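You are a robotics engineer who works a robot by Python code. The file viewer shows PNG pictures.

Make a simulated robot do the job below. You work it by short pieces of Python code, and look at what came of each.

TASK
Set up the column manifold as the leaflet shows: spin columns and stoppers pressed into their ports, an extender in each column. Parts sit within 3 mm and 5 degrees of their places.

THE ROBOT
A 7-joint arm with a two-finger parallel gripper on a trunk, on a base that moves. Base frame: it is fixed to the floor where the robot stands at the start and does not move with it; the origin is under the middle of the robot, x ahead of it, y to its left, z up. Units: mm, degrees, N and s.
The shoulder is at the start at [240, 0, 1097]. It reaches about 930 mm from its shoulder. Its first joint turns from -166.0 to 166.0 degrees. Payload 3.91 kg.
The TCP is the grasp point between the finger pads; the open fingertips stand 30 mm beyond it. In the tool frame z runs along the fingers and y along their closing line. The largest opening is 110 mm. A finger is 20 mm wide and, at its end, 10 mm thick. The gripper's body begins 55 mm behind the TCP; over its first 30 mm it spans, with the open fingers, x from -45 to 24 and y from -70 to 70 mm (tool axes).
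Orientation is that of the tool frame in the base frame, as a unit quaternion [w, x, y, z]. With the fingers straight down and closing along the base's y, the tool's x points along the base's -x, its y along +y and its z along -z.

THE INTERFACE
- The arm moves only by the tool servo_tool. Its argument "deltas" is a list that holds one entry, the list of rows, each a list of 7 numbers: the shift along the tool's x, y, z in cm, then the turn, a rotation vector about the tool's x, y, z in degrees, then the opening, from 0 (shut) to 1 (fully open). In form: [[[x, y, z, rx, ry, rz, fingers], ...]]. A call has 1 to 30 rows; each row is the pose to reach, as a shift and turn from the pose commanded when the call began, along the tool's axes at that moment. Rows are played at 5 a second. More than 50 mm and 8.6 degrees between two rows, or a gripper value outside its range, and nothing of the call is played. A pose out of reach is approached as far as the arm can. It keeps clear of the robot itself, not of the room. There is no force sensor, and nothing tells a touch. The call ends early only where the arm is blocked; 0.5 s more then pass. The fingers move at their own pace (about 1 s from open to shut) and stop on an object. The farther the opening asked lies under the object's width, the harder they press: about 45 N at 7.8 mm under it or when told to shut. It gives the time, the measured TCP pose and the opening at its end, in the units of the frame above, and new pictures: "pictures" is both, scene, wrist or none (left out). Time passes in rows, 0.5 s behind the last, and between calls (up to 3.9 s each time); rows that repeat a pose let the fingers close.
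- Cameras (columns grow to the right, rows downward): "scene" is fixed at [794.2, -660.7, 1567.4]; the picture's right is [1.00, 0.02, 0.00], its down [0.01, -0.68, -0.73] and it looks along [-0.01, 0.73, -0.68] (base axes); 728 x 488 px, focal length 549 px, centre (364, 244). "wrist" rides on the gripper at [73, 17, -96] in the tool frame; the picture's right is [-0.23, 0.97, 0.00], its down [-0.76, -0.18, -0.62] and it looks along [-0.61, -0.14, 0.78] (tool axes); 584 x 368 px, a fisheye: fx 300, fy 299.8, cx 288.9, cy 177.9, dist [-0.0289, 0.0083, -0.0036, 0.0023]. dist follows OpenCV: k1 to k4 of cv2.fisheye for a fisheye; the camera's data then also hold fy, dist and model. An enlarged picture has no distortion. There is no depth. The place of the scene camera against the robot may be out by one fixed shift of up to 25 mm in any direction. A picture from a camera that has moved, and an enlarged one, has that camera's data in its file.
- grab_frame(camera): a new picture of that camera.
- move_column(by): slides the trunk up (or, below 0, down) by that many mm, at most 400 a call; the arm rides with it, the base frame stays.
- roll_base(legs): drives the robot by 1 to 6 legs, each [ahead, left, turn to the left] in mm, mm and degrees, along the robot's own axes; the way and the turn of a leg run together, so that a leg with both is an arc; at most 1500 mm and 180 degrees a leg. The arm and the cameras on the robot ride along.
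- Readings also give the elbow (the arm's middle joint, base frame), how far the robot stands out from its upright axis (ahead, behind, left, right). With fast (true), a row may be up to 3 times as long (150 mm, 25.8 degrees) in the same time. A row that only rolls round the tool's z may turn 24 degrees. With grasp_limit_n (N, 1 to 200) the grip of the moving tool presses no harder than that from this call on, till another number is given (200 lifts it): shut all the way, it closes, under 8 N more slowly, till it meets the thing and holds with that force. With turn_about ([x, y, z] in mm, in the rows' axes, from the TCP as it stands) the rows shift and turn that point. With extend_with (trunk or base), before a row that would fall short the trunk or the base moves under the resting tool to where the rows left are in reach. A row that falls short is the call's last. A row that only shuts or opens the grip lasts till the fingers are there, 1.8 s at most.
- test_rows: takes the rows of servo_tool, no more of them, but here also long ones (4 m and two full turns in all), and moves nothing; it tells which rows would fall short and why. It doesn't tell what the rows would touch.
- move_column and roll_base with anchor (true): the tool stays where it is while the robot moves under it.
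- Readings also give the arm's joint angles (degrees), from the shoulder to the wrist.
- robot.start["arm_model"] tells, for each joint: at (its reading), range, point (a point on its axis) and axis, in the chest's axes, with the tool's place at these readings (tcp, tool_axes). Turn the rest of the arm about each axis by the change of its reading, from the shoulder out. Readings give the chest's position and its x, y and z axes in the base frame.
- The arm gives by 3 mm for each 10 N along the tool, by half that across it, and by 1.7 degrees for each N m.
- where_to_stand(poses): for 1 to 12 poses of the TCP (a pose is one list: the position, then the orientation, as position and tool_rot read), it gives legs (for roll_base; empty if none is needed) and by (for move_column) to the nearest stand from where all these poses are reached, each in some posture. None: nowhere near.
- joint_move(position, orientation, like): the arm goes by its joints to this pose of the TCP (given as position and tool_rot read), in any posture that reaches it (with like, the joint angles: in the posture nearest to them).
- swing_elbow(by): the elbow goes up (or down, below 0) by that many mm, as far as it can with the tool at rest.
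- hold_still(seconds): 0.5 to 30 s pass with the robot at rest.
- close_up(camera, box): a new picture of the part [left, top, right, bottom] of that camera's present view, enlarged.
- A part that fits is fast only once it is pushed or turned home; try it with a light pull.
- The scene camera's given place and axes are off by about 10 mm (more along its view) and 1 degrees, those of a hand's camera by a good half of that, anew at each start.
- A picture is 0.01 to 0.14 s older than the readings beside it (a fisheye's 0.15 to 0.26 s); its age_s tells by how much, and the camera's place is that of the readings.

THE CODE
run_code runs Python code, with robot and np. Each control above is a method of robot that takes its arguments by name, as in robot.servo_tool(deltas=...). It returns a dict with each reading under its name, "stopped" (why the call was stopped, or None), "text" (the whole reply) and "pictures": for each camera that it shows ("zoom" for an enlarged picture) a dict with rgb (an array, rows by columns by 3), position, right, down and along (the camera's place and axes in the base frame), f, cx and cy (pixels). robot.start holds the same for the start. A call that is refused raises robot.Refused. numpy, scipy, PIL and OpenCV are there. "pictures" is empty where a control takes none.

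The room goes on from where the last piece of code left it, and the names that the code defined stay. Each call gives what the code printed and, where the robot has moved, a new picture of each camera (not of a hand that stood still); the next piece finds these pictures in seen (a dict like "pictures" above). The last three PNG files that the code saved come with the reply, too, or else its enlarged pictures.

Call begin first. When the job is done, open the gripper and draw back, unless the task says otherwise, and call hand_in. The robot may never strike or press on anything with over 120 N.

Request:
begin()

```text
The code runs in /workdir/runs/start0.
clock: 0.0
position: [427.8, 369.8, 1112.2]
tool_rot: [0.0, 0.0, 1.0, -0.001]
opening: 109.8
joint angles: [-116.7, 96.4, 60.3, 110.0, -107.5, -115.2, 1.1]
elbow: [107.2, 332.7, 1154.7]
trunk travel left (down, up): [-612.0, 71.0]
robot x, y, heading: [-2.2, 1.6, 0.0]
stands out: [473.0, 340.0, 442.0, 340.0]
chest position: [139.5, -0.4, 1097.4]
chest axes: [[1.0, 0.0, 0.0], [0.0, 1.0, 0.0], [0.0, 0.0, 1.0]]
at 0 s; pictures: scene, wrist
```

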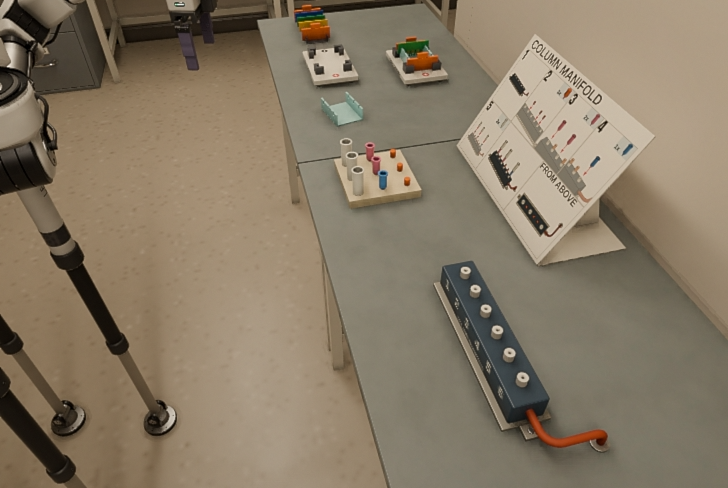

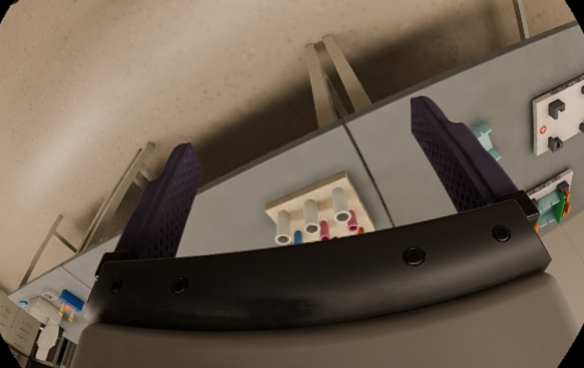

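```python
from PIL import Image
print(robot.start.keys())
print(robot.start['arm_model'])
for k,v in robot.start['pictures'].items(): print(k,{a:b for a,b in v.items() if a!='rgb'})
def cu(cam,box,name):
    r=robot.close_up(camera=cam,box=box)
    p=r['pictures']['zoom']
    Image.fromarray(p['rgb']).save(name+'.png')
    return p
z1=cu('scene',[450,25,670,275],'a')
z2=cu('scene',[320,125,440,215],'b')
z3=cu('scene',[420,245,630,465],'c')
print({a:b for a,b in z1.items() if a!='rgb'},z1['rgb'].shape)
```

```text
dict_keys(['stopped', 'text', 'clock', 'position', 'tool_rot', 'opening', 'joint angles', 'elbow', 'trunk travel left (down, up)', 'robot x, y, heading', 'stands out', 'chest position', 'chest axes', 'pictures', 'arm_model'])
{'at': [-116.7, 96.35, 60.26, 109.95, -107.51, -115.17, 1.13], 'range': [[-164.0, 164.0], [-66.0, 124.0], [-147.0, 147.0], [2.0, 147.0], [-164.0, 164.0], [-115.0, 115.0], [-172.0, 172.0]], 'point': [[100.0, 0.0, 100.0], [100.0, 0.0, 0.0], [51.8, 95.9, 12.0], [-32.5, 331.7, 57.2], [66.5, 367.3, 115.9], [288.0, 371.6, 220.1], [288.0, 371.6, 150.1]], 'axis': [[0.0, 0.0, -1.0], [0.8933, 0.4494, 0.0], [-0.4466, 0.8879, 0.1107], [0.4, 0.3088, -0.8629], [0.9047, 0.0177, 0.4257], [0.0196, -0.9998, -0.0001], [0.0005, 0.0001, -1.0]], 'slides': [False, False, False, False, False, False, False], 'tcp': [288.1, 371.6, 15.1], 'tool_axes': [[-1.0, 0.0002, -0.0005], [0.0002, 1.0, 0.0001], [0.0005, 0.0001, -1.0]]}
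scene {'position': array([ 794.2, -660.7, 1567.4]), 'right': array([0.9998, 0.0188, 0.    ]), 'down': array([ 0.0129, -0.6848, -0.7286]), 'along': array([-0.0137,  0.7285, -0.6849]), 'f': 548.9, 'cx': 364.0, 'cy': 244.0, 'age_s': 0.086}
wrist {'position': array([ 356.1,  389. , 1207.7]), 'right': array([0.2271, 0.9739, 0.001 ]), 'down': array([ 0.7612, -0.1781,  0.6235]), 'along': array([ 0.6074, -0.1409, -0.7818]), 'f': 300.0, 'cx': 288.9, 'cy': 177.9, 'fy': 299.8, 'dist': array([-0.0289,  0.0083, -0.0036,  0.0023]), 'model': 'fisheye', 'age_s': 0.243}
{'position': array([ 794.2, -660.7, 1567.4]), 'right': array([0.9998, 0.0188, 0.    ]), 'down': array([ 0.0129, -0.6848, -0.7286]), 'along': array([-0.0137,  0.7285, -0.6849]), 'f': 1071.4, 'cx': 17.5, 'cy': 427.5, 'age_s': 0.086} (488, 728, 3)
at 0 s; pictures: a.png, b.png, c.png
```

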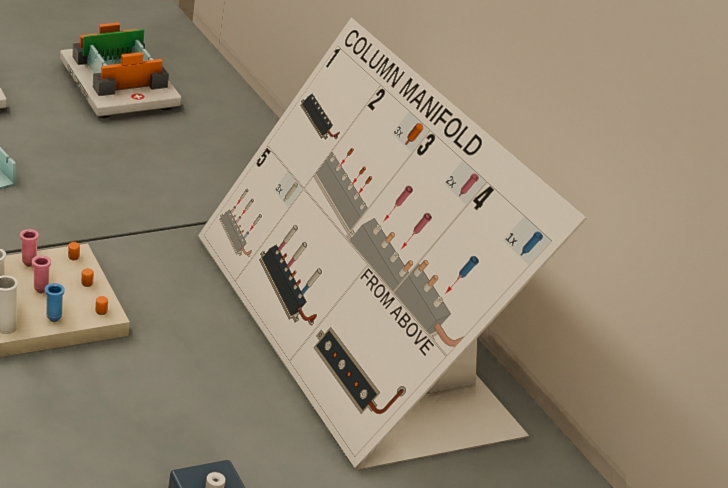

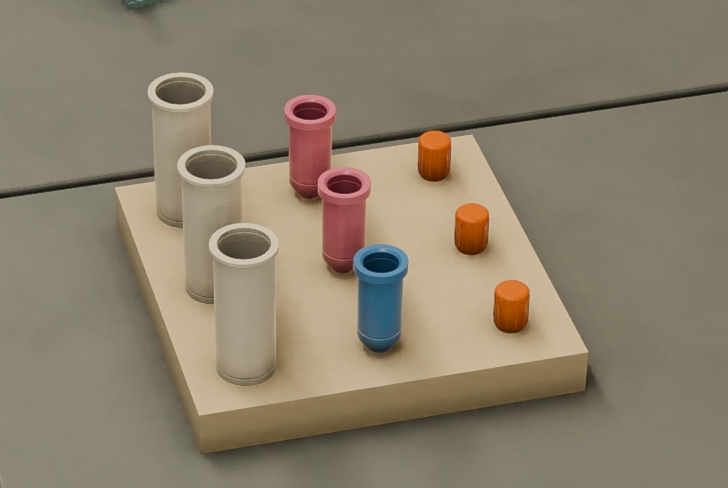

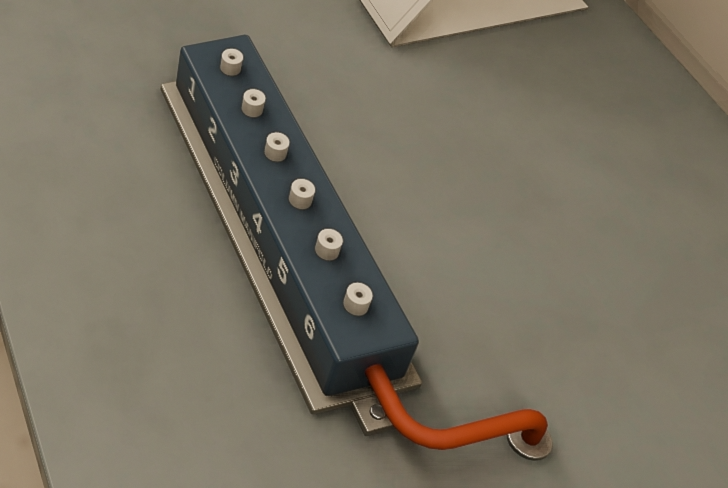

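```python
import cv2
# leaflet corners in scene px
S=robot.start['pictures']['scene']
def zoom2scene(z,uv):
    uv=np.array(uv,float)
    return (uv-[z['cx'],z['cy']])/z['f']*S['f']+[S['cx'],S['cy']]
cor=zoom2scene(z1,[[351,18],[586,216],[357,467],[198,237]])
print(cor)
W,H=1600,1200
Hm=cv2.getPerspectiveTransform(np.float32([[0,0],[W,0],[W,H],[0,H]]),np.float32(cor))
out=np.zeros((H,W,3),np.uint8)
for y0 in range(30,270,75):
  for x0 in (450,555):
    z=robot.close_up(camera='scene',box=[x0,y0,x0+120,y0+80])['pictures']['zoom']
    k=z['f']/S['f']
    A=np.array([[k,0,z['cx']-k*S['cx']],[0,k,z['cy']-k*S['cy']],[0,0,1]])
    w=cv2.warpPerspective(z['rgb'],A@Hm,(W,H),flags=cv2.INTER_CUBIC|cv2.WARP_INVERSE_MAP)
    m=cv2.warpPerspective(np.ones(z['rgb'].shape[:2],np.uint8),A@Hm,(W,H),flags=cv2.INTER_NEAREST|cv2.WARP_INVERSE_MAP)
    m=cv2.erode(m,np.ones((7,7),np.uint8))>0
    out[m]=w[m]
Image.fromarray(out).save('leaf.png')
```

```text
[[534.85882957  34.20482546]
 [655.25410678 135.64425051]
 [537.93275154 264.23665298]
 [456.4738193  146.40297741]]
at 0 s; pictures: leaf.png
```

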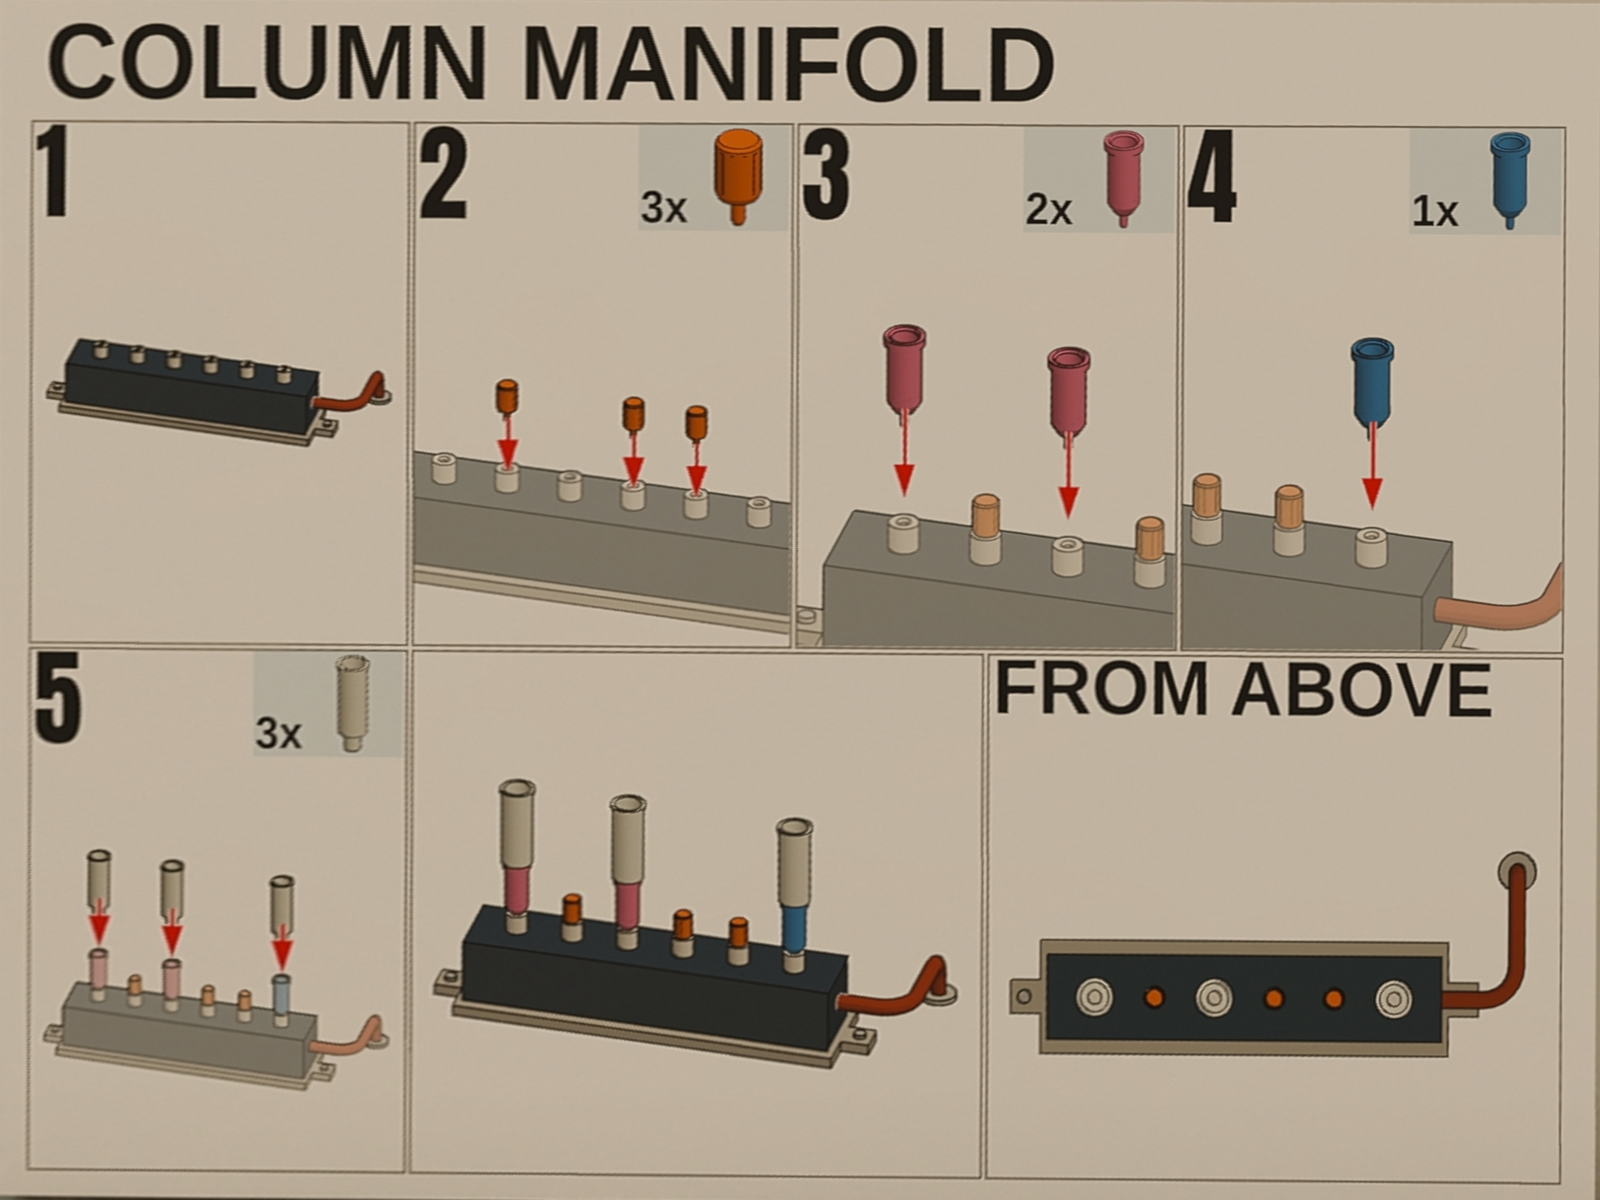

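```python
from scipy.spatial.transform import Rotation as Rot
def ray(p,uv):
    u,v=uv
    x=(u-p['cx'])/p['f']; y=(v-p['cy'])/p.get('fy',p['f'])
    if p.get('model')=='fisheye':
        td=np.hypot(x,y); k=p['dist']; t=td
        for _ in range(20):
            t=td/(1+k[0]*t**2+k[1]*t**4+k[2]*t**6+k[3]*t**8)
        d=np.array([np.sin(t)*x/max(td,1e-9),np.sin(t)*y/max(td,1e-9),np.cos(t)])
    else: d=np.array([x,y,1.])
    d=d[0]*np.array(p['right'])+d[1]*np.array(p['down'])+d[2]*np.array(p['along'])
    return np.array(p['position'],float),d/np.linalg.norm(d)
def proj(p,X):
    X=np.atleast_2d(X)-p['position']
    c=np.stack([X@p['right'],X@p['down'],X@p['along']],1)
    if p.get('model')=='fisheye':
        r=np.hypot(c[:,0],c[:,1]); t=np.arctan2(r,c[:,2]); k=p['dist']
        td=t*(1+k[0]*t**2+k[1]*t**4+k[2]*t**6+k[3]*t**8)
        xy=c[:,:2]*(td/np.maximum(r,1e-9))[:,None]
    else: xy=c[:,:2]/c[:,2:]
    return xy*[p['f'],p.get('fy',p['f'])]+[p['cx'],p['cy']]
def tri(rays):
    A=np.zeros((3,3));b=np.zeros(3)
    for o,d in rays:
        M=np.eye(3)-np.outer(d,d);A+=M;b+=M@o
    X=np.linalg.solve(A,b)
    return X,[float(np.linalg.norm(np.cross(X-o,d))) for o,d in rays]
def atz(p,uv,z):
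    o,d=ray(p,uv); return o+d*(z-o[2])/d[2]
Wp=robot.start['pictures']['wrist']
for a,b in [((244,243),(283,238)),((211,164),(311,227)),((180,90),(342,216)),((200,414),(265,211)),((116,187),(347,174))]:
    print(tri([ray(z2,a),ray(Wp,b)]))
zz=cu('wrist',[240,150,400,260],'a')
print({a:b for a,b in zz.items() if a!='rgb'})
```

```text
(array([755.7398627 , 292.48328735, 875.6674212 ]), [11.45547639955778, 11.455476399558103])
(array([740.44094213, 345.62754312, 875.29154452]), [12.528566184827978, 12.528566184828227])
(array([726.05502857, 400.09467599, 875.28898929]), [12.173585205330077, 12.173585205330005])
(array([738.48312818, 260.9572035 , 816.76816679]), [10.491752617902122, 10.491752617902094])
(array([693.87980813, 422.05551038, 810.9529132 ]), [13.351315457675582, 13.35131545767552])
{'position': array([ 356.1,  389. , 1207.7]), 'right': array([0.2271, 0.9739, 0.001 ]), 'down': array([ 0.7612, -0.1781,  0.6235]), 'along': array([ 0.6074, -0.1409, -0.7818]), 'f': 1022.8, 'cx': 173.0, 'cy': 190.2, 'age_s': 0.243}
at 0 s; pictures: a.png
```

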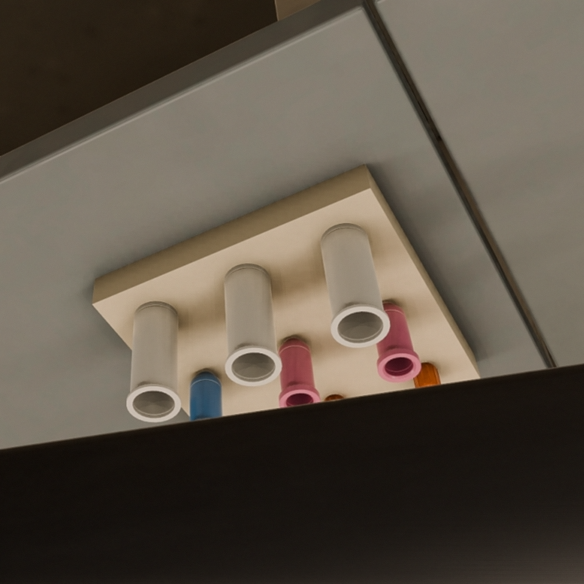

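```python
for nm,uv in dict(p1=(231,55),p2=(253,96),p3=(277,140),p4=(302,187),p5=(329,238),p6=(358,293)).items():
    print(nm,atz(z3,uv,865).round(0))
for uv in [(258,20),(298,165),(388,487),(457,147),(538,264),(626,247),(727,330)]:
    print(uv,atz(S,uv,795).round(0))
for uv in [(434,138),(472,211),(511,289)]: print('stop',atz(z2,uv,835).round(0))
for uv in [(310,107),(344,181),(381,259)]: print('col',atz(z2,uv,860).round(0))
for uv in [(180,90),(211,164),(244,243)]: print('ext',atz(z2,uv,875).round(0))
for uv in [(160,418),(68,418)]: print('feet',atz(S,uv,0).round(0))
z=cu('scene',[0,0,300,488],'a')
```

```text
p1 [961.  23. 865.]
p2 [973. -21. 865.]
p3 [985. -65. 865.]
p4 [ 997. -109.  865.]
p5 [1009. -153.  865.]
p6 [1021. -198.  865.]
(258, 20) [ 372. 1341.  795.]
(298, 165) [613. 438. 795.]
(388, 487) [ 822. -334.  795.]
(457, 147) [1007.  524.  795.]
(538, 264) [1124.  110.  795.]
(626, 247) [1314.  162.  795.]
(727, 330) [1422.  -48.  795.]
stop [842. 445. 835.]
stop [857. 389. 835.]
stop [872. 334. 835.]
col [788. 430. 860.]
col [803. 374. 860.]
col [818. 319. 860.]
ext [733. 418. 875.]
ext [748. 363. 875.]
ext [763. 308. 875.]
feet [142. 203.  -0.]
feet [-145.  197.   -0.]
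at 0 s; pictures: a.png
```

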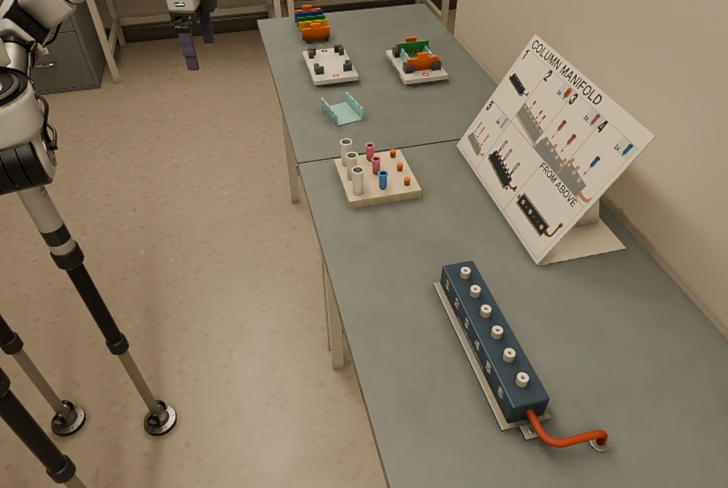

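```python
a15=np.radians(15.1)
nv=np.array([np.cos(a15),np.sin(a15),0]); tv=np.array([-np.sin(a15),np.cos(a15),0]); ez=np.array([0,0,1.])
def q2R(q): return Rot.from_quat([q[1],q[2],q[3],q[0]]).as_matrix()
def R2q(R):
    q=Rot.from_matrix(R).as_quat(); return [float(q[3]),float(q[0]),float(q[1]),float(q[2])]
R0=np.array([[-1,0,0],[0,1,0],[0,0,-1.]])
def Rdown(yaw,tilt=0):
    # yaw: azimuth the camera looks toward; tilt>0: fingers lean toward that azimuth
    return Rot.from_euler('z',yaw,degrees=True).as_matrix()@Rot.from_euler('y',-tilt,degrees=True).as_matrix()@R0
r=robot.roll_base(legs=[[0,0,15.1],[170,-110,0]])
print(r['text'])
```

```text
clock: 2.8
position: [509.2, 401.3, 1112.3]
tool_rot: [0.001, -0.128, 0.992, 0.0]
opening: 109.8
joint angles: [-116.7, 96.4, 60.3, 110.0, -107.5, -115.2, 1.1]
elbow: [208.6, 282.3, 1154.1]
trunk travel left (down, up): [-612.0, 71.0]
robot x, y, heading: [190.7, -66.7, 14.6]
stands out: [473.0, 340.0, 441.0, 340.0]
chest position: [325.4, -29.3, 1096.7]
chest axes: [[0.9671, 0.2545, -0.0003], [-0.2545, 0.9671, 0.0002], [0.0003, -0.0001, 1.0]]
at 3 s; pictures: scene, wrist
```

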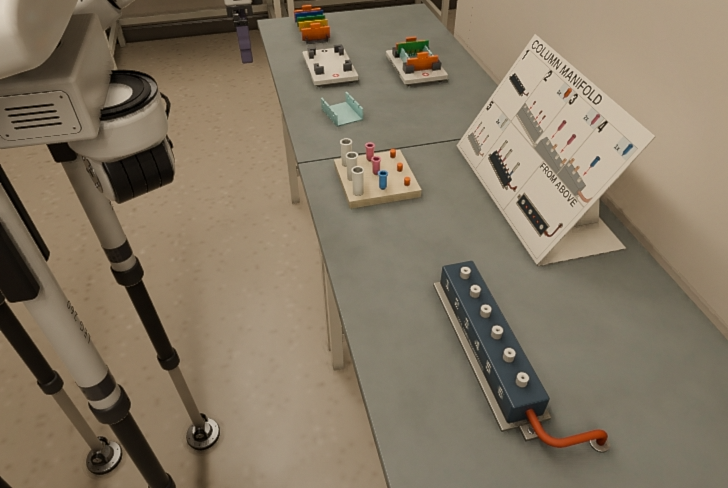

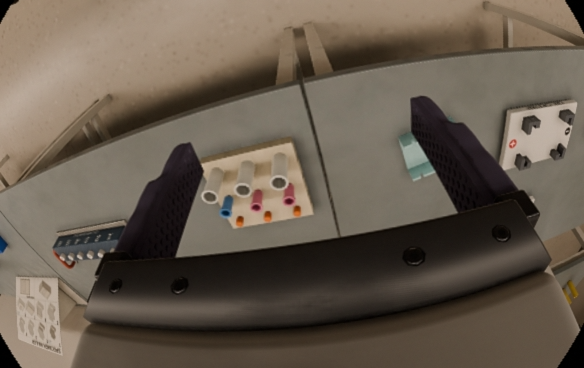

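```python
st={}
def upd(r):
    st['p']=np.array(r['position'],float); st['R']=q2R(r['tool_rot']); st['o']=r['opening']; st['j']=r['joint angles']; st['r']=r
    return r
upd(r); st['g']=1.0
def mkrows(p,R,g,step=30,astep=6,p0=None,R0_=None,hold=0):
    p0=st['p'] if p0 is None else p0; Ra=st['R'] if R0_ is None else R0_
    d=Ra.T@(np.array(p,float)-p0); rv=Rot.from_matrix(Ra.T@R).as_rotvec(degrees=True)
    n=int(max(1,np.ceil(np.linalg.norm(d)/step),np.ceil(np.linalg.norm(rv)/astep)))
    rows=[[*map(float,d*k/n/10),*map(float,rv*k/n),float(g)] for k in range(1,n+1)]
    return rows+[rows[-1]]*hold
for yaw in (15,-75,105,60,-30):
  for P in ([800,375,900],[960,23,900],[1021,-198,900]):
    t=robot.test_rows(deltas=[mkrows(P,Rdown(yaw),1,step=60,astep=10)])
    print(yaw,P,t['text'][:300])
```

```text
15 [800, 375, 900] every row is in reach
15 [960, 23, 900] every row is in reach
15 [1021, -198, 900] every row is in reach
-75 [800, 375, 900] every row is in reach
-75 [960, 23, 900] every row is in reach
-75 [1021, -198, 900] every row is in reach
105 [800, 375, 900] every row is in reach
105 [960, 23, 900] every row is in reach
105 [1021, -198, 900] every row is in reach
60 [800, 375, 900] every row is in reach
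60 [960, 23, 900] every row is in reach
60 [1021, -198, 900] every row is in reach
-30 [800, 375, 900] every row is in reach
-30 [960, 23, 900] every row is in reach
-30 [1021, -198, 900] every row is in reach
at 3 s; pictures: scene, wrist
```

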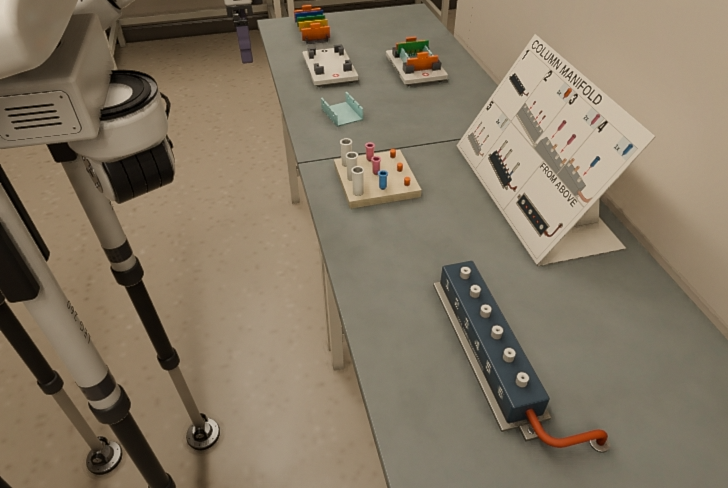

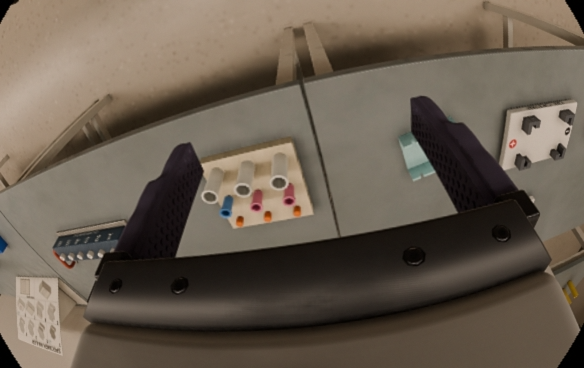

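```python
def go(p,R=None,g=None,step=30,astep=6,hold=1,pics=None,**kw):
    R=st['R'] if R is None else R; g=st['g'] if g is None else g
    rows=mkrows(p,R,g,step,astep,hold=hold)
    assert len(rows)<=30,len(rows)
    a=dict(deltas=[rows],**kw)
    if pics: a['pictures']=pics
    r=upd(robot.servo_tool(**a)); st['g']=g
    if r['stopped']: print('STOPPED',r['stopped'])
    return r
def rep(p=None,R=None):
    s=f"t={st['r']['clock']} p={st['p']} o={st['o']} j={st['j']}"
    if R is not None: s+=f" rerr={Rot.from_matrix(st['R']@R.T).as_rotvec(degrees=True).round(2)}"
    print(s)
go([790,370,1080],Rdown(15)); rep(R=Rdown(15))
go([800,372,980],Rdown(15)); rep(R=Rdown(15)); print(st['r']['text'])
```

```text
t=5.5 p=[ 788.9  369.5 1078.5] o=109.8 j=[-78.8, 108.0, 80.1, 90.7, -108.3, -99.2, -14.9] rerr=[ 0.01 -0.11 -0.3 ]
t=6.7 p=[800.4 373.7 980.3] o=109.8 j=[-78.0, 101.2, 87.6, 94.0, -101.4, -91.6, -17.0] rerr=[0.   0.   0.29]
clock: 6.7
position: [800.4, 373.7, 980.3]
tool_rot: [0.0, -0.133, 0.991, 0.0]
opening: 109.8
joint angles: [-78.0, 101.2, 87.6, 94.0, -101.4, -91.6, -17.0]
elbow: [442.1, 348.0, 1165.9]
joints allow a turn about the tool's z of: [190.0, -160.0]
trunk travel left (down, up): [-612.0, 71.0]
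robot x, y, heading: [191.2, -66.9, 14.6]
stands out: [748.0, 340.0, 403.0, 340.0]
chest position: [326.2, -30.5, 1095.7]
chest axes: [[0.9671, 0.2545, 0.0002], [-0.2545, 0.9671, 0.0001], [-0.0001, -0.0002, 1.0]]
at 7 s; pictures: scene, wrist
```

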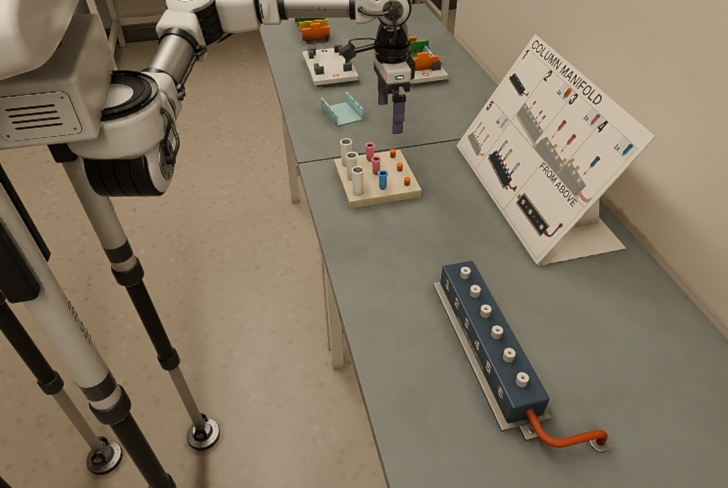

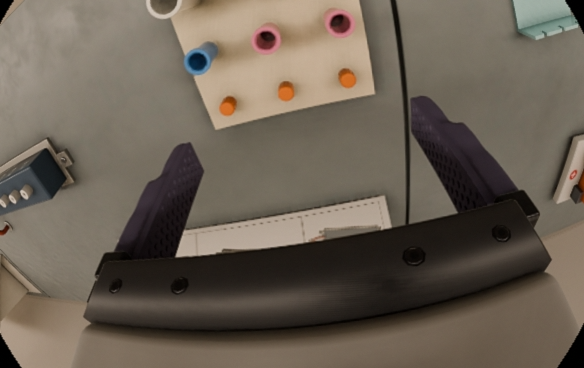

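```python
import time
cmd={'p':np.array([800.2,372.8,980.2]),'R':Rdown(15.15)}
LOG=[]
def go(p=None,R=None,g=None,step=30,astep=6,hold=1,pics=None,**kw):
    R=cmd['R'] if R is None else R; g=st['g'] if g is None else g
    p=cmd['p'] if p is None else np.array(p,float)
    rows=mkrows(p,R,g,step,astep,p0=cmd['p'],R0_=cmd['R'],hold=hold)
    assert len(rows)<=30,len(rows)
    a=dict(deltas=[rows],**kw)
    if pics: a['pictures']=pics
    r=upd(robot.servo_tool(**a)); st['g']=g
    cmd['p']=p.copy(); cmd['R']=R.copy()
    LOG.append(dict(cp=p.copy(),cR=R.copy(),p=st['p'],R=st['R'],o=st['o'],j=st['j'],chest=r['chest position']))
    if r['stopped']: print('STOPPED',r['stopped'])
    return r
def rep():
    print(f"t={st['r']['clock']} p={st['p']} dp={(st['p']-cmd['p']).round(1)} dr={Rot.from_matrix(st['R']@cmd['R'].T).as_rotvec(degrees=True).round(2)} o={st['o']} j={st['j']}")
def NT(n,t,z): return n*nv+t*tv+z*ez
def toNT(X): X=np.array(X); return np.array([X@nv,X@tv,X[2]])
print(toNT([803,374,860]))
go(NT(850,150,945),Rdown(15.1),hold=3); rep()
w=robot.grab_frame(camera='wrist')['pictures']['wrist']
t0=time.time()
za=cu('wrist',[150,0,420,200],'a'); print(time.time()-t0)
zb=cu('scene',[330,90,450,210],'b')
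```

```text
[872.70320883 151.90164351 860.        ]
t=7.8 p=[782.5 366.8 945.2] dp=[0.9 0.6 0.2] dr=[0.   0.   0.07] o=109.8 j=[-81.1, 99.5, 89.9, 99.1, -99.4, -88.6, -18.4]
2.476731777191162
at 8 s; pictures: scene, wrist, a.png, b.png
```

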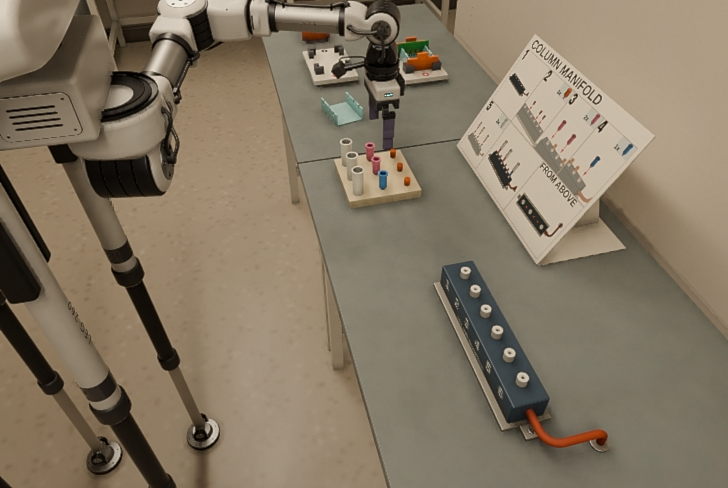

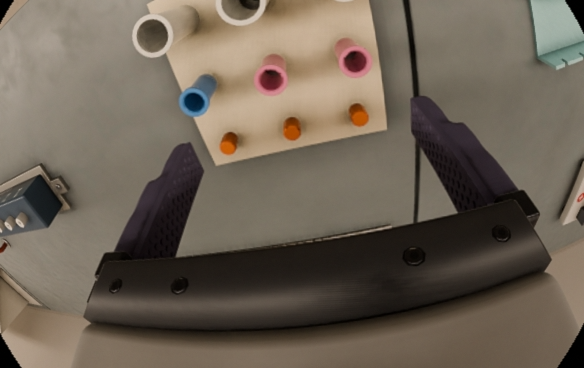

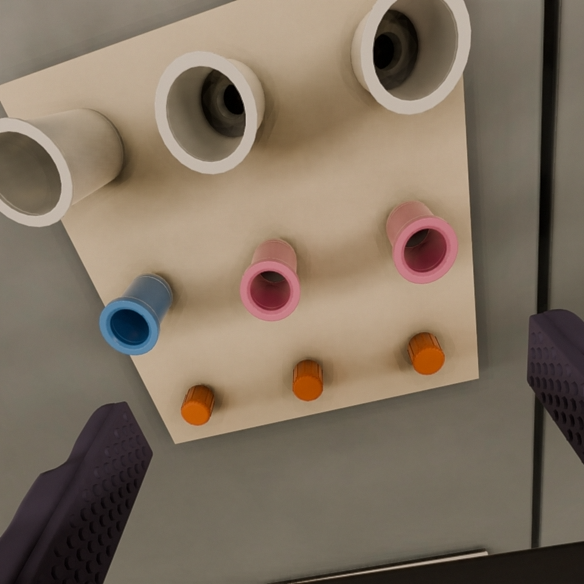

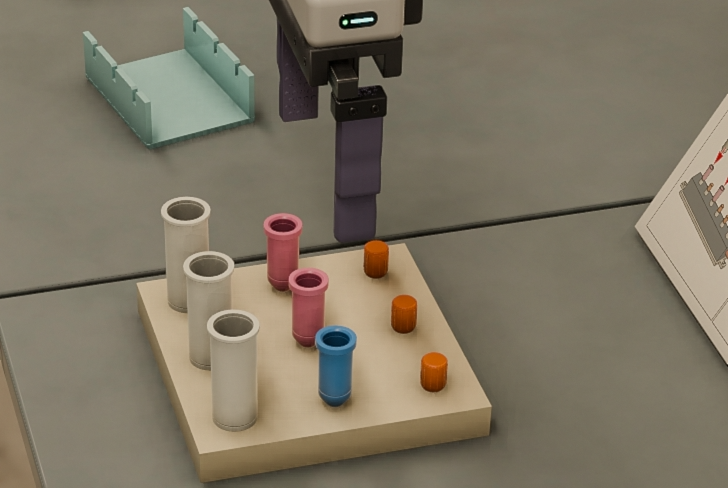

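```python
Rs=q2R(robot.start['tool_rot'])
Mn_R=Rs.T@np.stack([Wp['right'],Wp['down'],Wp['along']],1); U,_,Vt=np.linalg.svd(Mn_R); Mn_R=U@Vt
Mn_p=Rs.T@(Wp['position']-np.array(robot.start['position']))
print(Mn_p,Mn_R)
mount={'p':Mn_p.copy(),'R':Mn_R.copy()}
FISH={k:Wp[k] for k in ('f','fy','cx','cy','dist','model')}
def wcam(p,R,intr=None):
    Rc=R@mount['R']; d=dict(position=p+R@mount['p'],right=Rc[:,0],down=Rc[:,1],along=Rc[:,2])
    d.update(FISH if intr is None else {k:intr[k] for k in ('f','cx','cy')}); return d
def wzoom(X,half):
    uv=proj(wcam(cmd['p'],cmd['R']),X)[0]
    u=float(np.clip(uv[0],half,584-half)); v=float(np.clip(uv[1],half,368-half))
    z=robot.close_up(camera='wrist',box=[u-half,v-half,u+half,v+half])['pictures']['zoom']
    return dict(rgb=z['rgb'],f=z['f'],cx=z['cx'],cy=z['cy'],cp=cmd['p'].copy(),cR=cmd['R'].copy(),p=st['p'].copy(),R=st['R'].copy(),k=len(LOG)-1)
def sheet(ims,name,cols=3):
    ims=[i['rgb'] if isinstance(i,dict) else i for i in ims]
    h=max(i.shape[0] for i in ims); w=max(i.shape[1] for i in ims)
    rows=(len(ims)+cols-1)//cols; o=np.zeros((rows*h,min(cols,len(ims))*w,3),np.uint8)
    for k,i in enumerate(ims): o[k//cols*h:k//cols*h+i.shape[0],k%cols*w:k%cols*w+i.shape[1]]=i
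    Image.fromarray(o).save(name+'.png')
TC=NT(872,150,850)
VT=[]
for yaw,tilt,back,z in [(15.1,0,35,945),(60,0,35,945),(105,0,35,945),(60,-15,10,970),(-30,0,35,945),(-75,0,35,945)]:
    d=np.array([np.cos(np.radians(yaw)),np.sin(np.radians(yaw)),0])
    p=TC-d*back; p[2]=z
    go(p,Rdown(yaw,tilt),hold=4); rep()
    VT.append(wzoom(TC,125))
sheet(VT,'a')
```

```text
[ 71.7         19.00896179 -95.53820896] [[-0.22709755 -0.76123606 -0.60740955]
 [ 0.97386767 -0.1793759  -0.13930561]
 [-0.00291018 -0.62317249  0.78207901]]
t=8.9 p=[769.6 363.8 946.6] dp=[0.6 0.9 1.6] dr=[0.   0.   0.07] o=109.8 j=[-83.2, 99.4, 89.4, 101.6, -99.3, -88.7, -18.8]
t=11.4 p=[786.2 341.7 945. ] dp=[0.9 0.  0. ] dr=[0.14 0.21 0.1 ] o=109.8 j=[-80.4, 101.8, 92.1, 102.5, -101.1, -85.6, -66.9]
t=13.9 p=[812.8 340.4 945.7] dp=[0.9 2.2 0.7] dr=[-0.15  0.55 -0.05] o=109.8 j=[-75.9, 104.3, 94.9, 98.4, -103.6, -83.6, -111.4]
t=16.4 p=[799.1 363.8 970.7] dp=[1.3 0.5 0.7] dr=[-0.14  0.34  0.19] o=109.8 j=[-73.2, 99.8, 90.1, 83.4, -112.4, -99.6, -57.0]
t=20.5 p=[772.8 390.8 945.6] dp=[0.3 1.3 0.6] dr=[-0.13  0.39  0.34] o=109.8 j=[-81.9, 94.0, 86.1, 96.3, -94.6, -93.8, 29.6]
t=23.0 p=[794.1 407.7 946. ] dp=[0.3 1.9 1. ] dr=[-0.11  0.23 -0.05] o=109.8 j=[-78.3, 94.0, 85.7, 90.1, -94.1, -94.5, 77.7]
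at 23 s; pictures: scene, wrist, a.png
```

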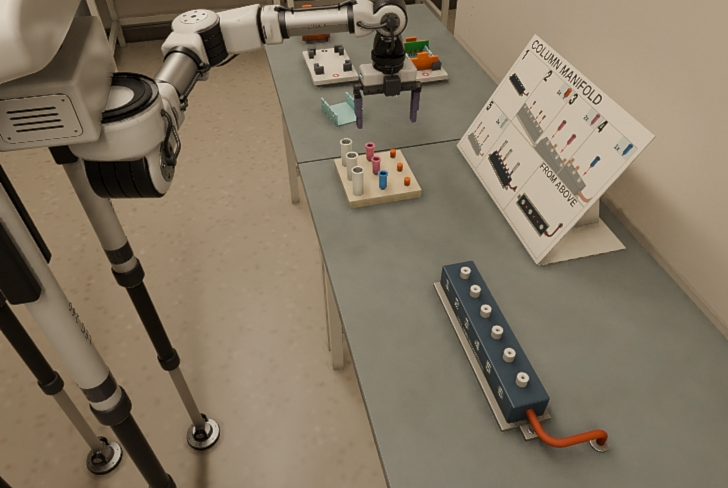

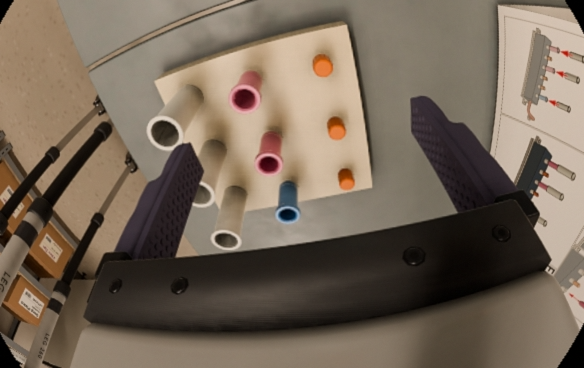

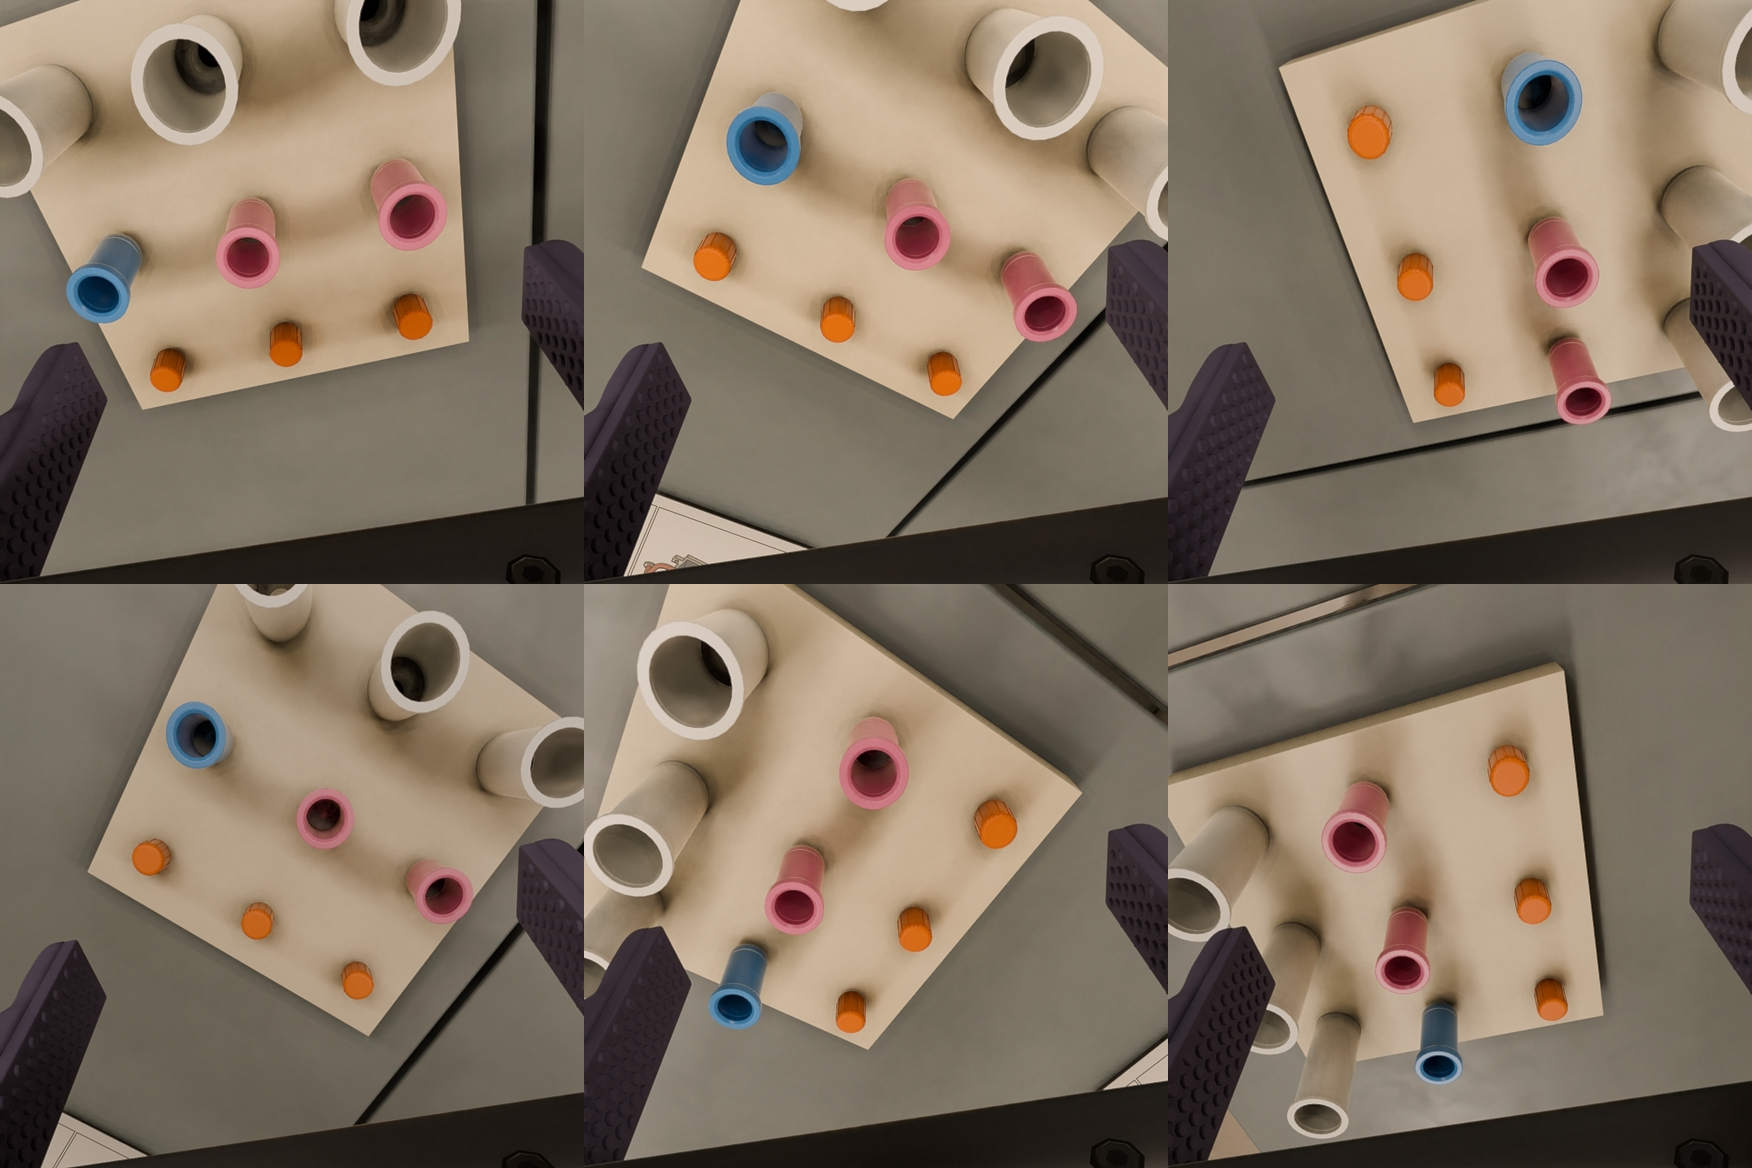

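```python
def wzoom(X,half):
    uv=proj(wcam(cmd['p'],cmd['R']),X)[0]
    u=float(np.clip(uv[0],half,584-half)); v=float(np.clip(uv[1],half,368-half))
    z=robot.close_up(camera='wrist',box=[u-half,v-half,u+half,v+half])['pictures']['zoom']
    return dict(rgb=z['rgb'],f=z['f'],cx=z['cx'],cy=z['cy'],cp=cmd['p'].copy(),cR=cmd['R'].copy(),p=st['p'].copy(),R=st['R'].copy(),k=len(LOG)-1,
        rp=np.array(z['position']),rR=np.stack([z['right'],z['down'],z['along']],1))
def showrep(v):
    print('   cam in cmd',(v['cR'].T@(v['rp']-v['cp'])).round(2),'in meas',(v['R'].T@(v['rp']-v['p'])).round(2),
      Rot.from_matrix(v['cR'].T@v['rR']@Mn_R.T).as_rotvec(degrees=True).round(2),Rot.from_matrix(v['R'].T@v['rR']@Mn_R.T).as_rotvec(degrees=True).round(2))
go(NT(872,150,1000),Rdown(15.1))
VM=[]
MC=NT(933,-342,865)
for yaw,tilt,back,z,dt in [(15.1,0,20,950,70),(15.1,0,20,950,-70),(60,0,20,950,-40),(105,0,0,960,-40),(-30,0,20,950,40),(-75,0,0,960,40)]:
    d=np.array([np.cos(np.radians(yaw)),np.sin(np.radians(yaw)),0])
    c=MC+tv*dt
    p=c-d*back; p[2]=z
    if not VM: go(p+[0,0,50],Rdown(yaw,tilt))
    go(p,Rdown(yaw,tilt),hold=4); rep()
    VM.append(wzoom(c,125)); showrep(VM[-1])
sheet(VM,'a')
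```

```text
t=31.7 p=[954.8 -23.8 949.1] dp=[ 2.5  1.  -0.9] dr=[0.11 0.02 0.3 ] o=109.8 j=[-31.2, 101.5, 91.9, 95.5, -101.3, -87.3, -64.4]
   cam in cmd [ 69.03  16.83 -95.5 ] in meas [ 71.55  17.11 -96.39] [-0.11  0.19 -0.22] [0.   0.2  0.08]
t=33.6 p=[ 991.6 -157.4  950.4] dp=[2.8 2.5 0.4] dr=[0.11 0.02 0.3 ] o=109.8 j=[-10.8, 100.9, 93.9, 81.0, -101.4, -88.1, -70.4]
   cam in cmd [ 69.56  17.46 -95.6 ] in meas [ 72.81  16.31 -95.19] [-0.06  0.12 -0.33] [ 0.06  0.14 -0.03]
t=36.1 p=[ 992.3 -140.9  949.5] dp=[ 2.   2.2 -0.5] dr=[0.04 0.16 0.16] o=109.8 j=[-12.7, 102.6, 95.7, 81.7, -103.5, -86.5, -113.3]
   cam in cmd [ 70.92  15.4  -96.7 ] in meas [ 73.84  16.51 -97.1 ] [-0.09  0.14 -0.16] [ 0.06  0.1  -0.  ]
t=38.6 p=[1003.4 -124.6  960.3] dp=[3.1 1.2 0.3] dr=[-0.2   0.3  -0.05] o=109.8 j=[-13.6, 105.1, 97.7, 79.9, -106.6, -85.3, -154.8]
   cam in cmd [ 71.82  14.17 -96.4 ] in meas [ 72.35  17.98 -95.84] [-0.1   0.19  0.04] [ 0.24  0.07 -0.01]
t=44.1 p=[965.5 -35.5 949.6] dp=[ 3.4  3.  -0.4] dr=[0.   0.   0.34] o=109.8 j=[-28.9, 99.0, 89.9, 93.1, -99.1, -89.6, -19.7]
   cam in cmd [ 70.75  18.87 -96.5 ] in meas [ 72.07  15.01 -96.9 ] [ 0.29  0.07 -0.26] [0.29 0.07 0.08]
t=46.6 p=[982.2 -48.5 960.5] dp=[2.7 0.  0.5] dr=[0.05 0.25 0.44] o=109.8 j=[-25.4, 97.4, 87.7, 88.1, -97.6, -92.8, 26.2]
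   cam in cmd [ 72.56  20.21 -96.4 ] in meas [ 73.31  17.73 -95.83] [ 0.47  0.21 -0.42] [0.24 0.1  0.02]
at 47 s; pictures: scene, wrist, a.png
```

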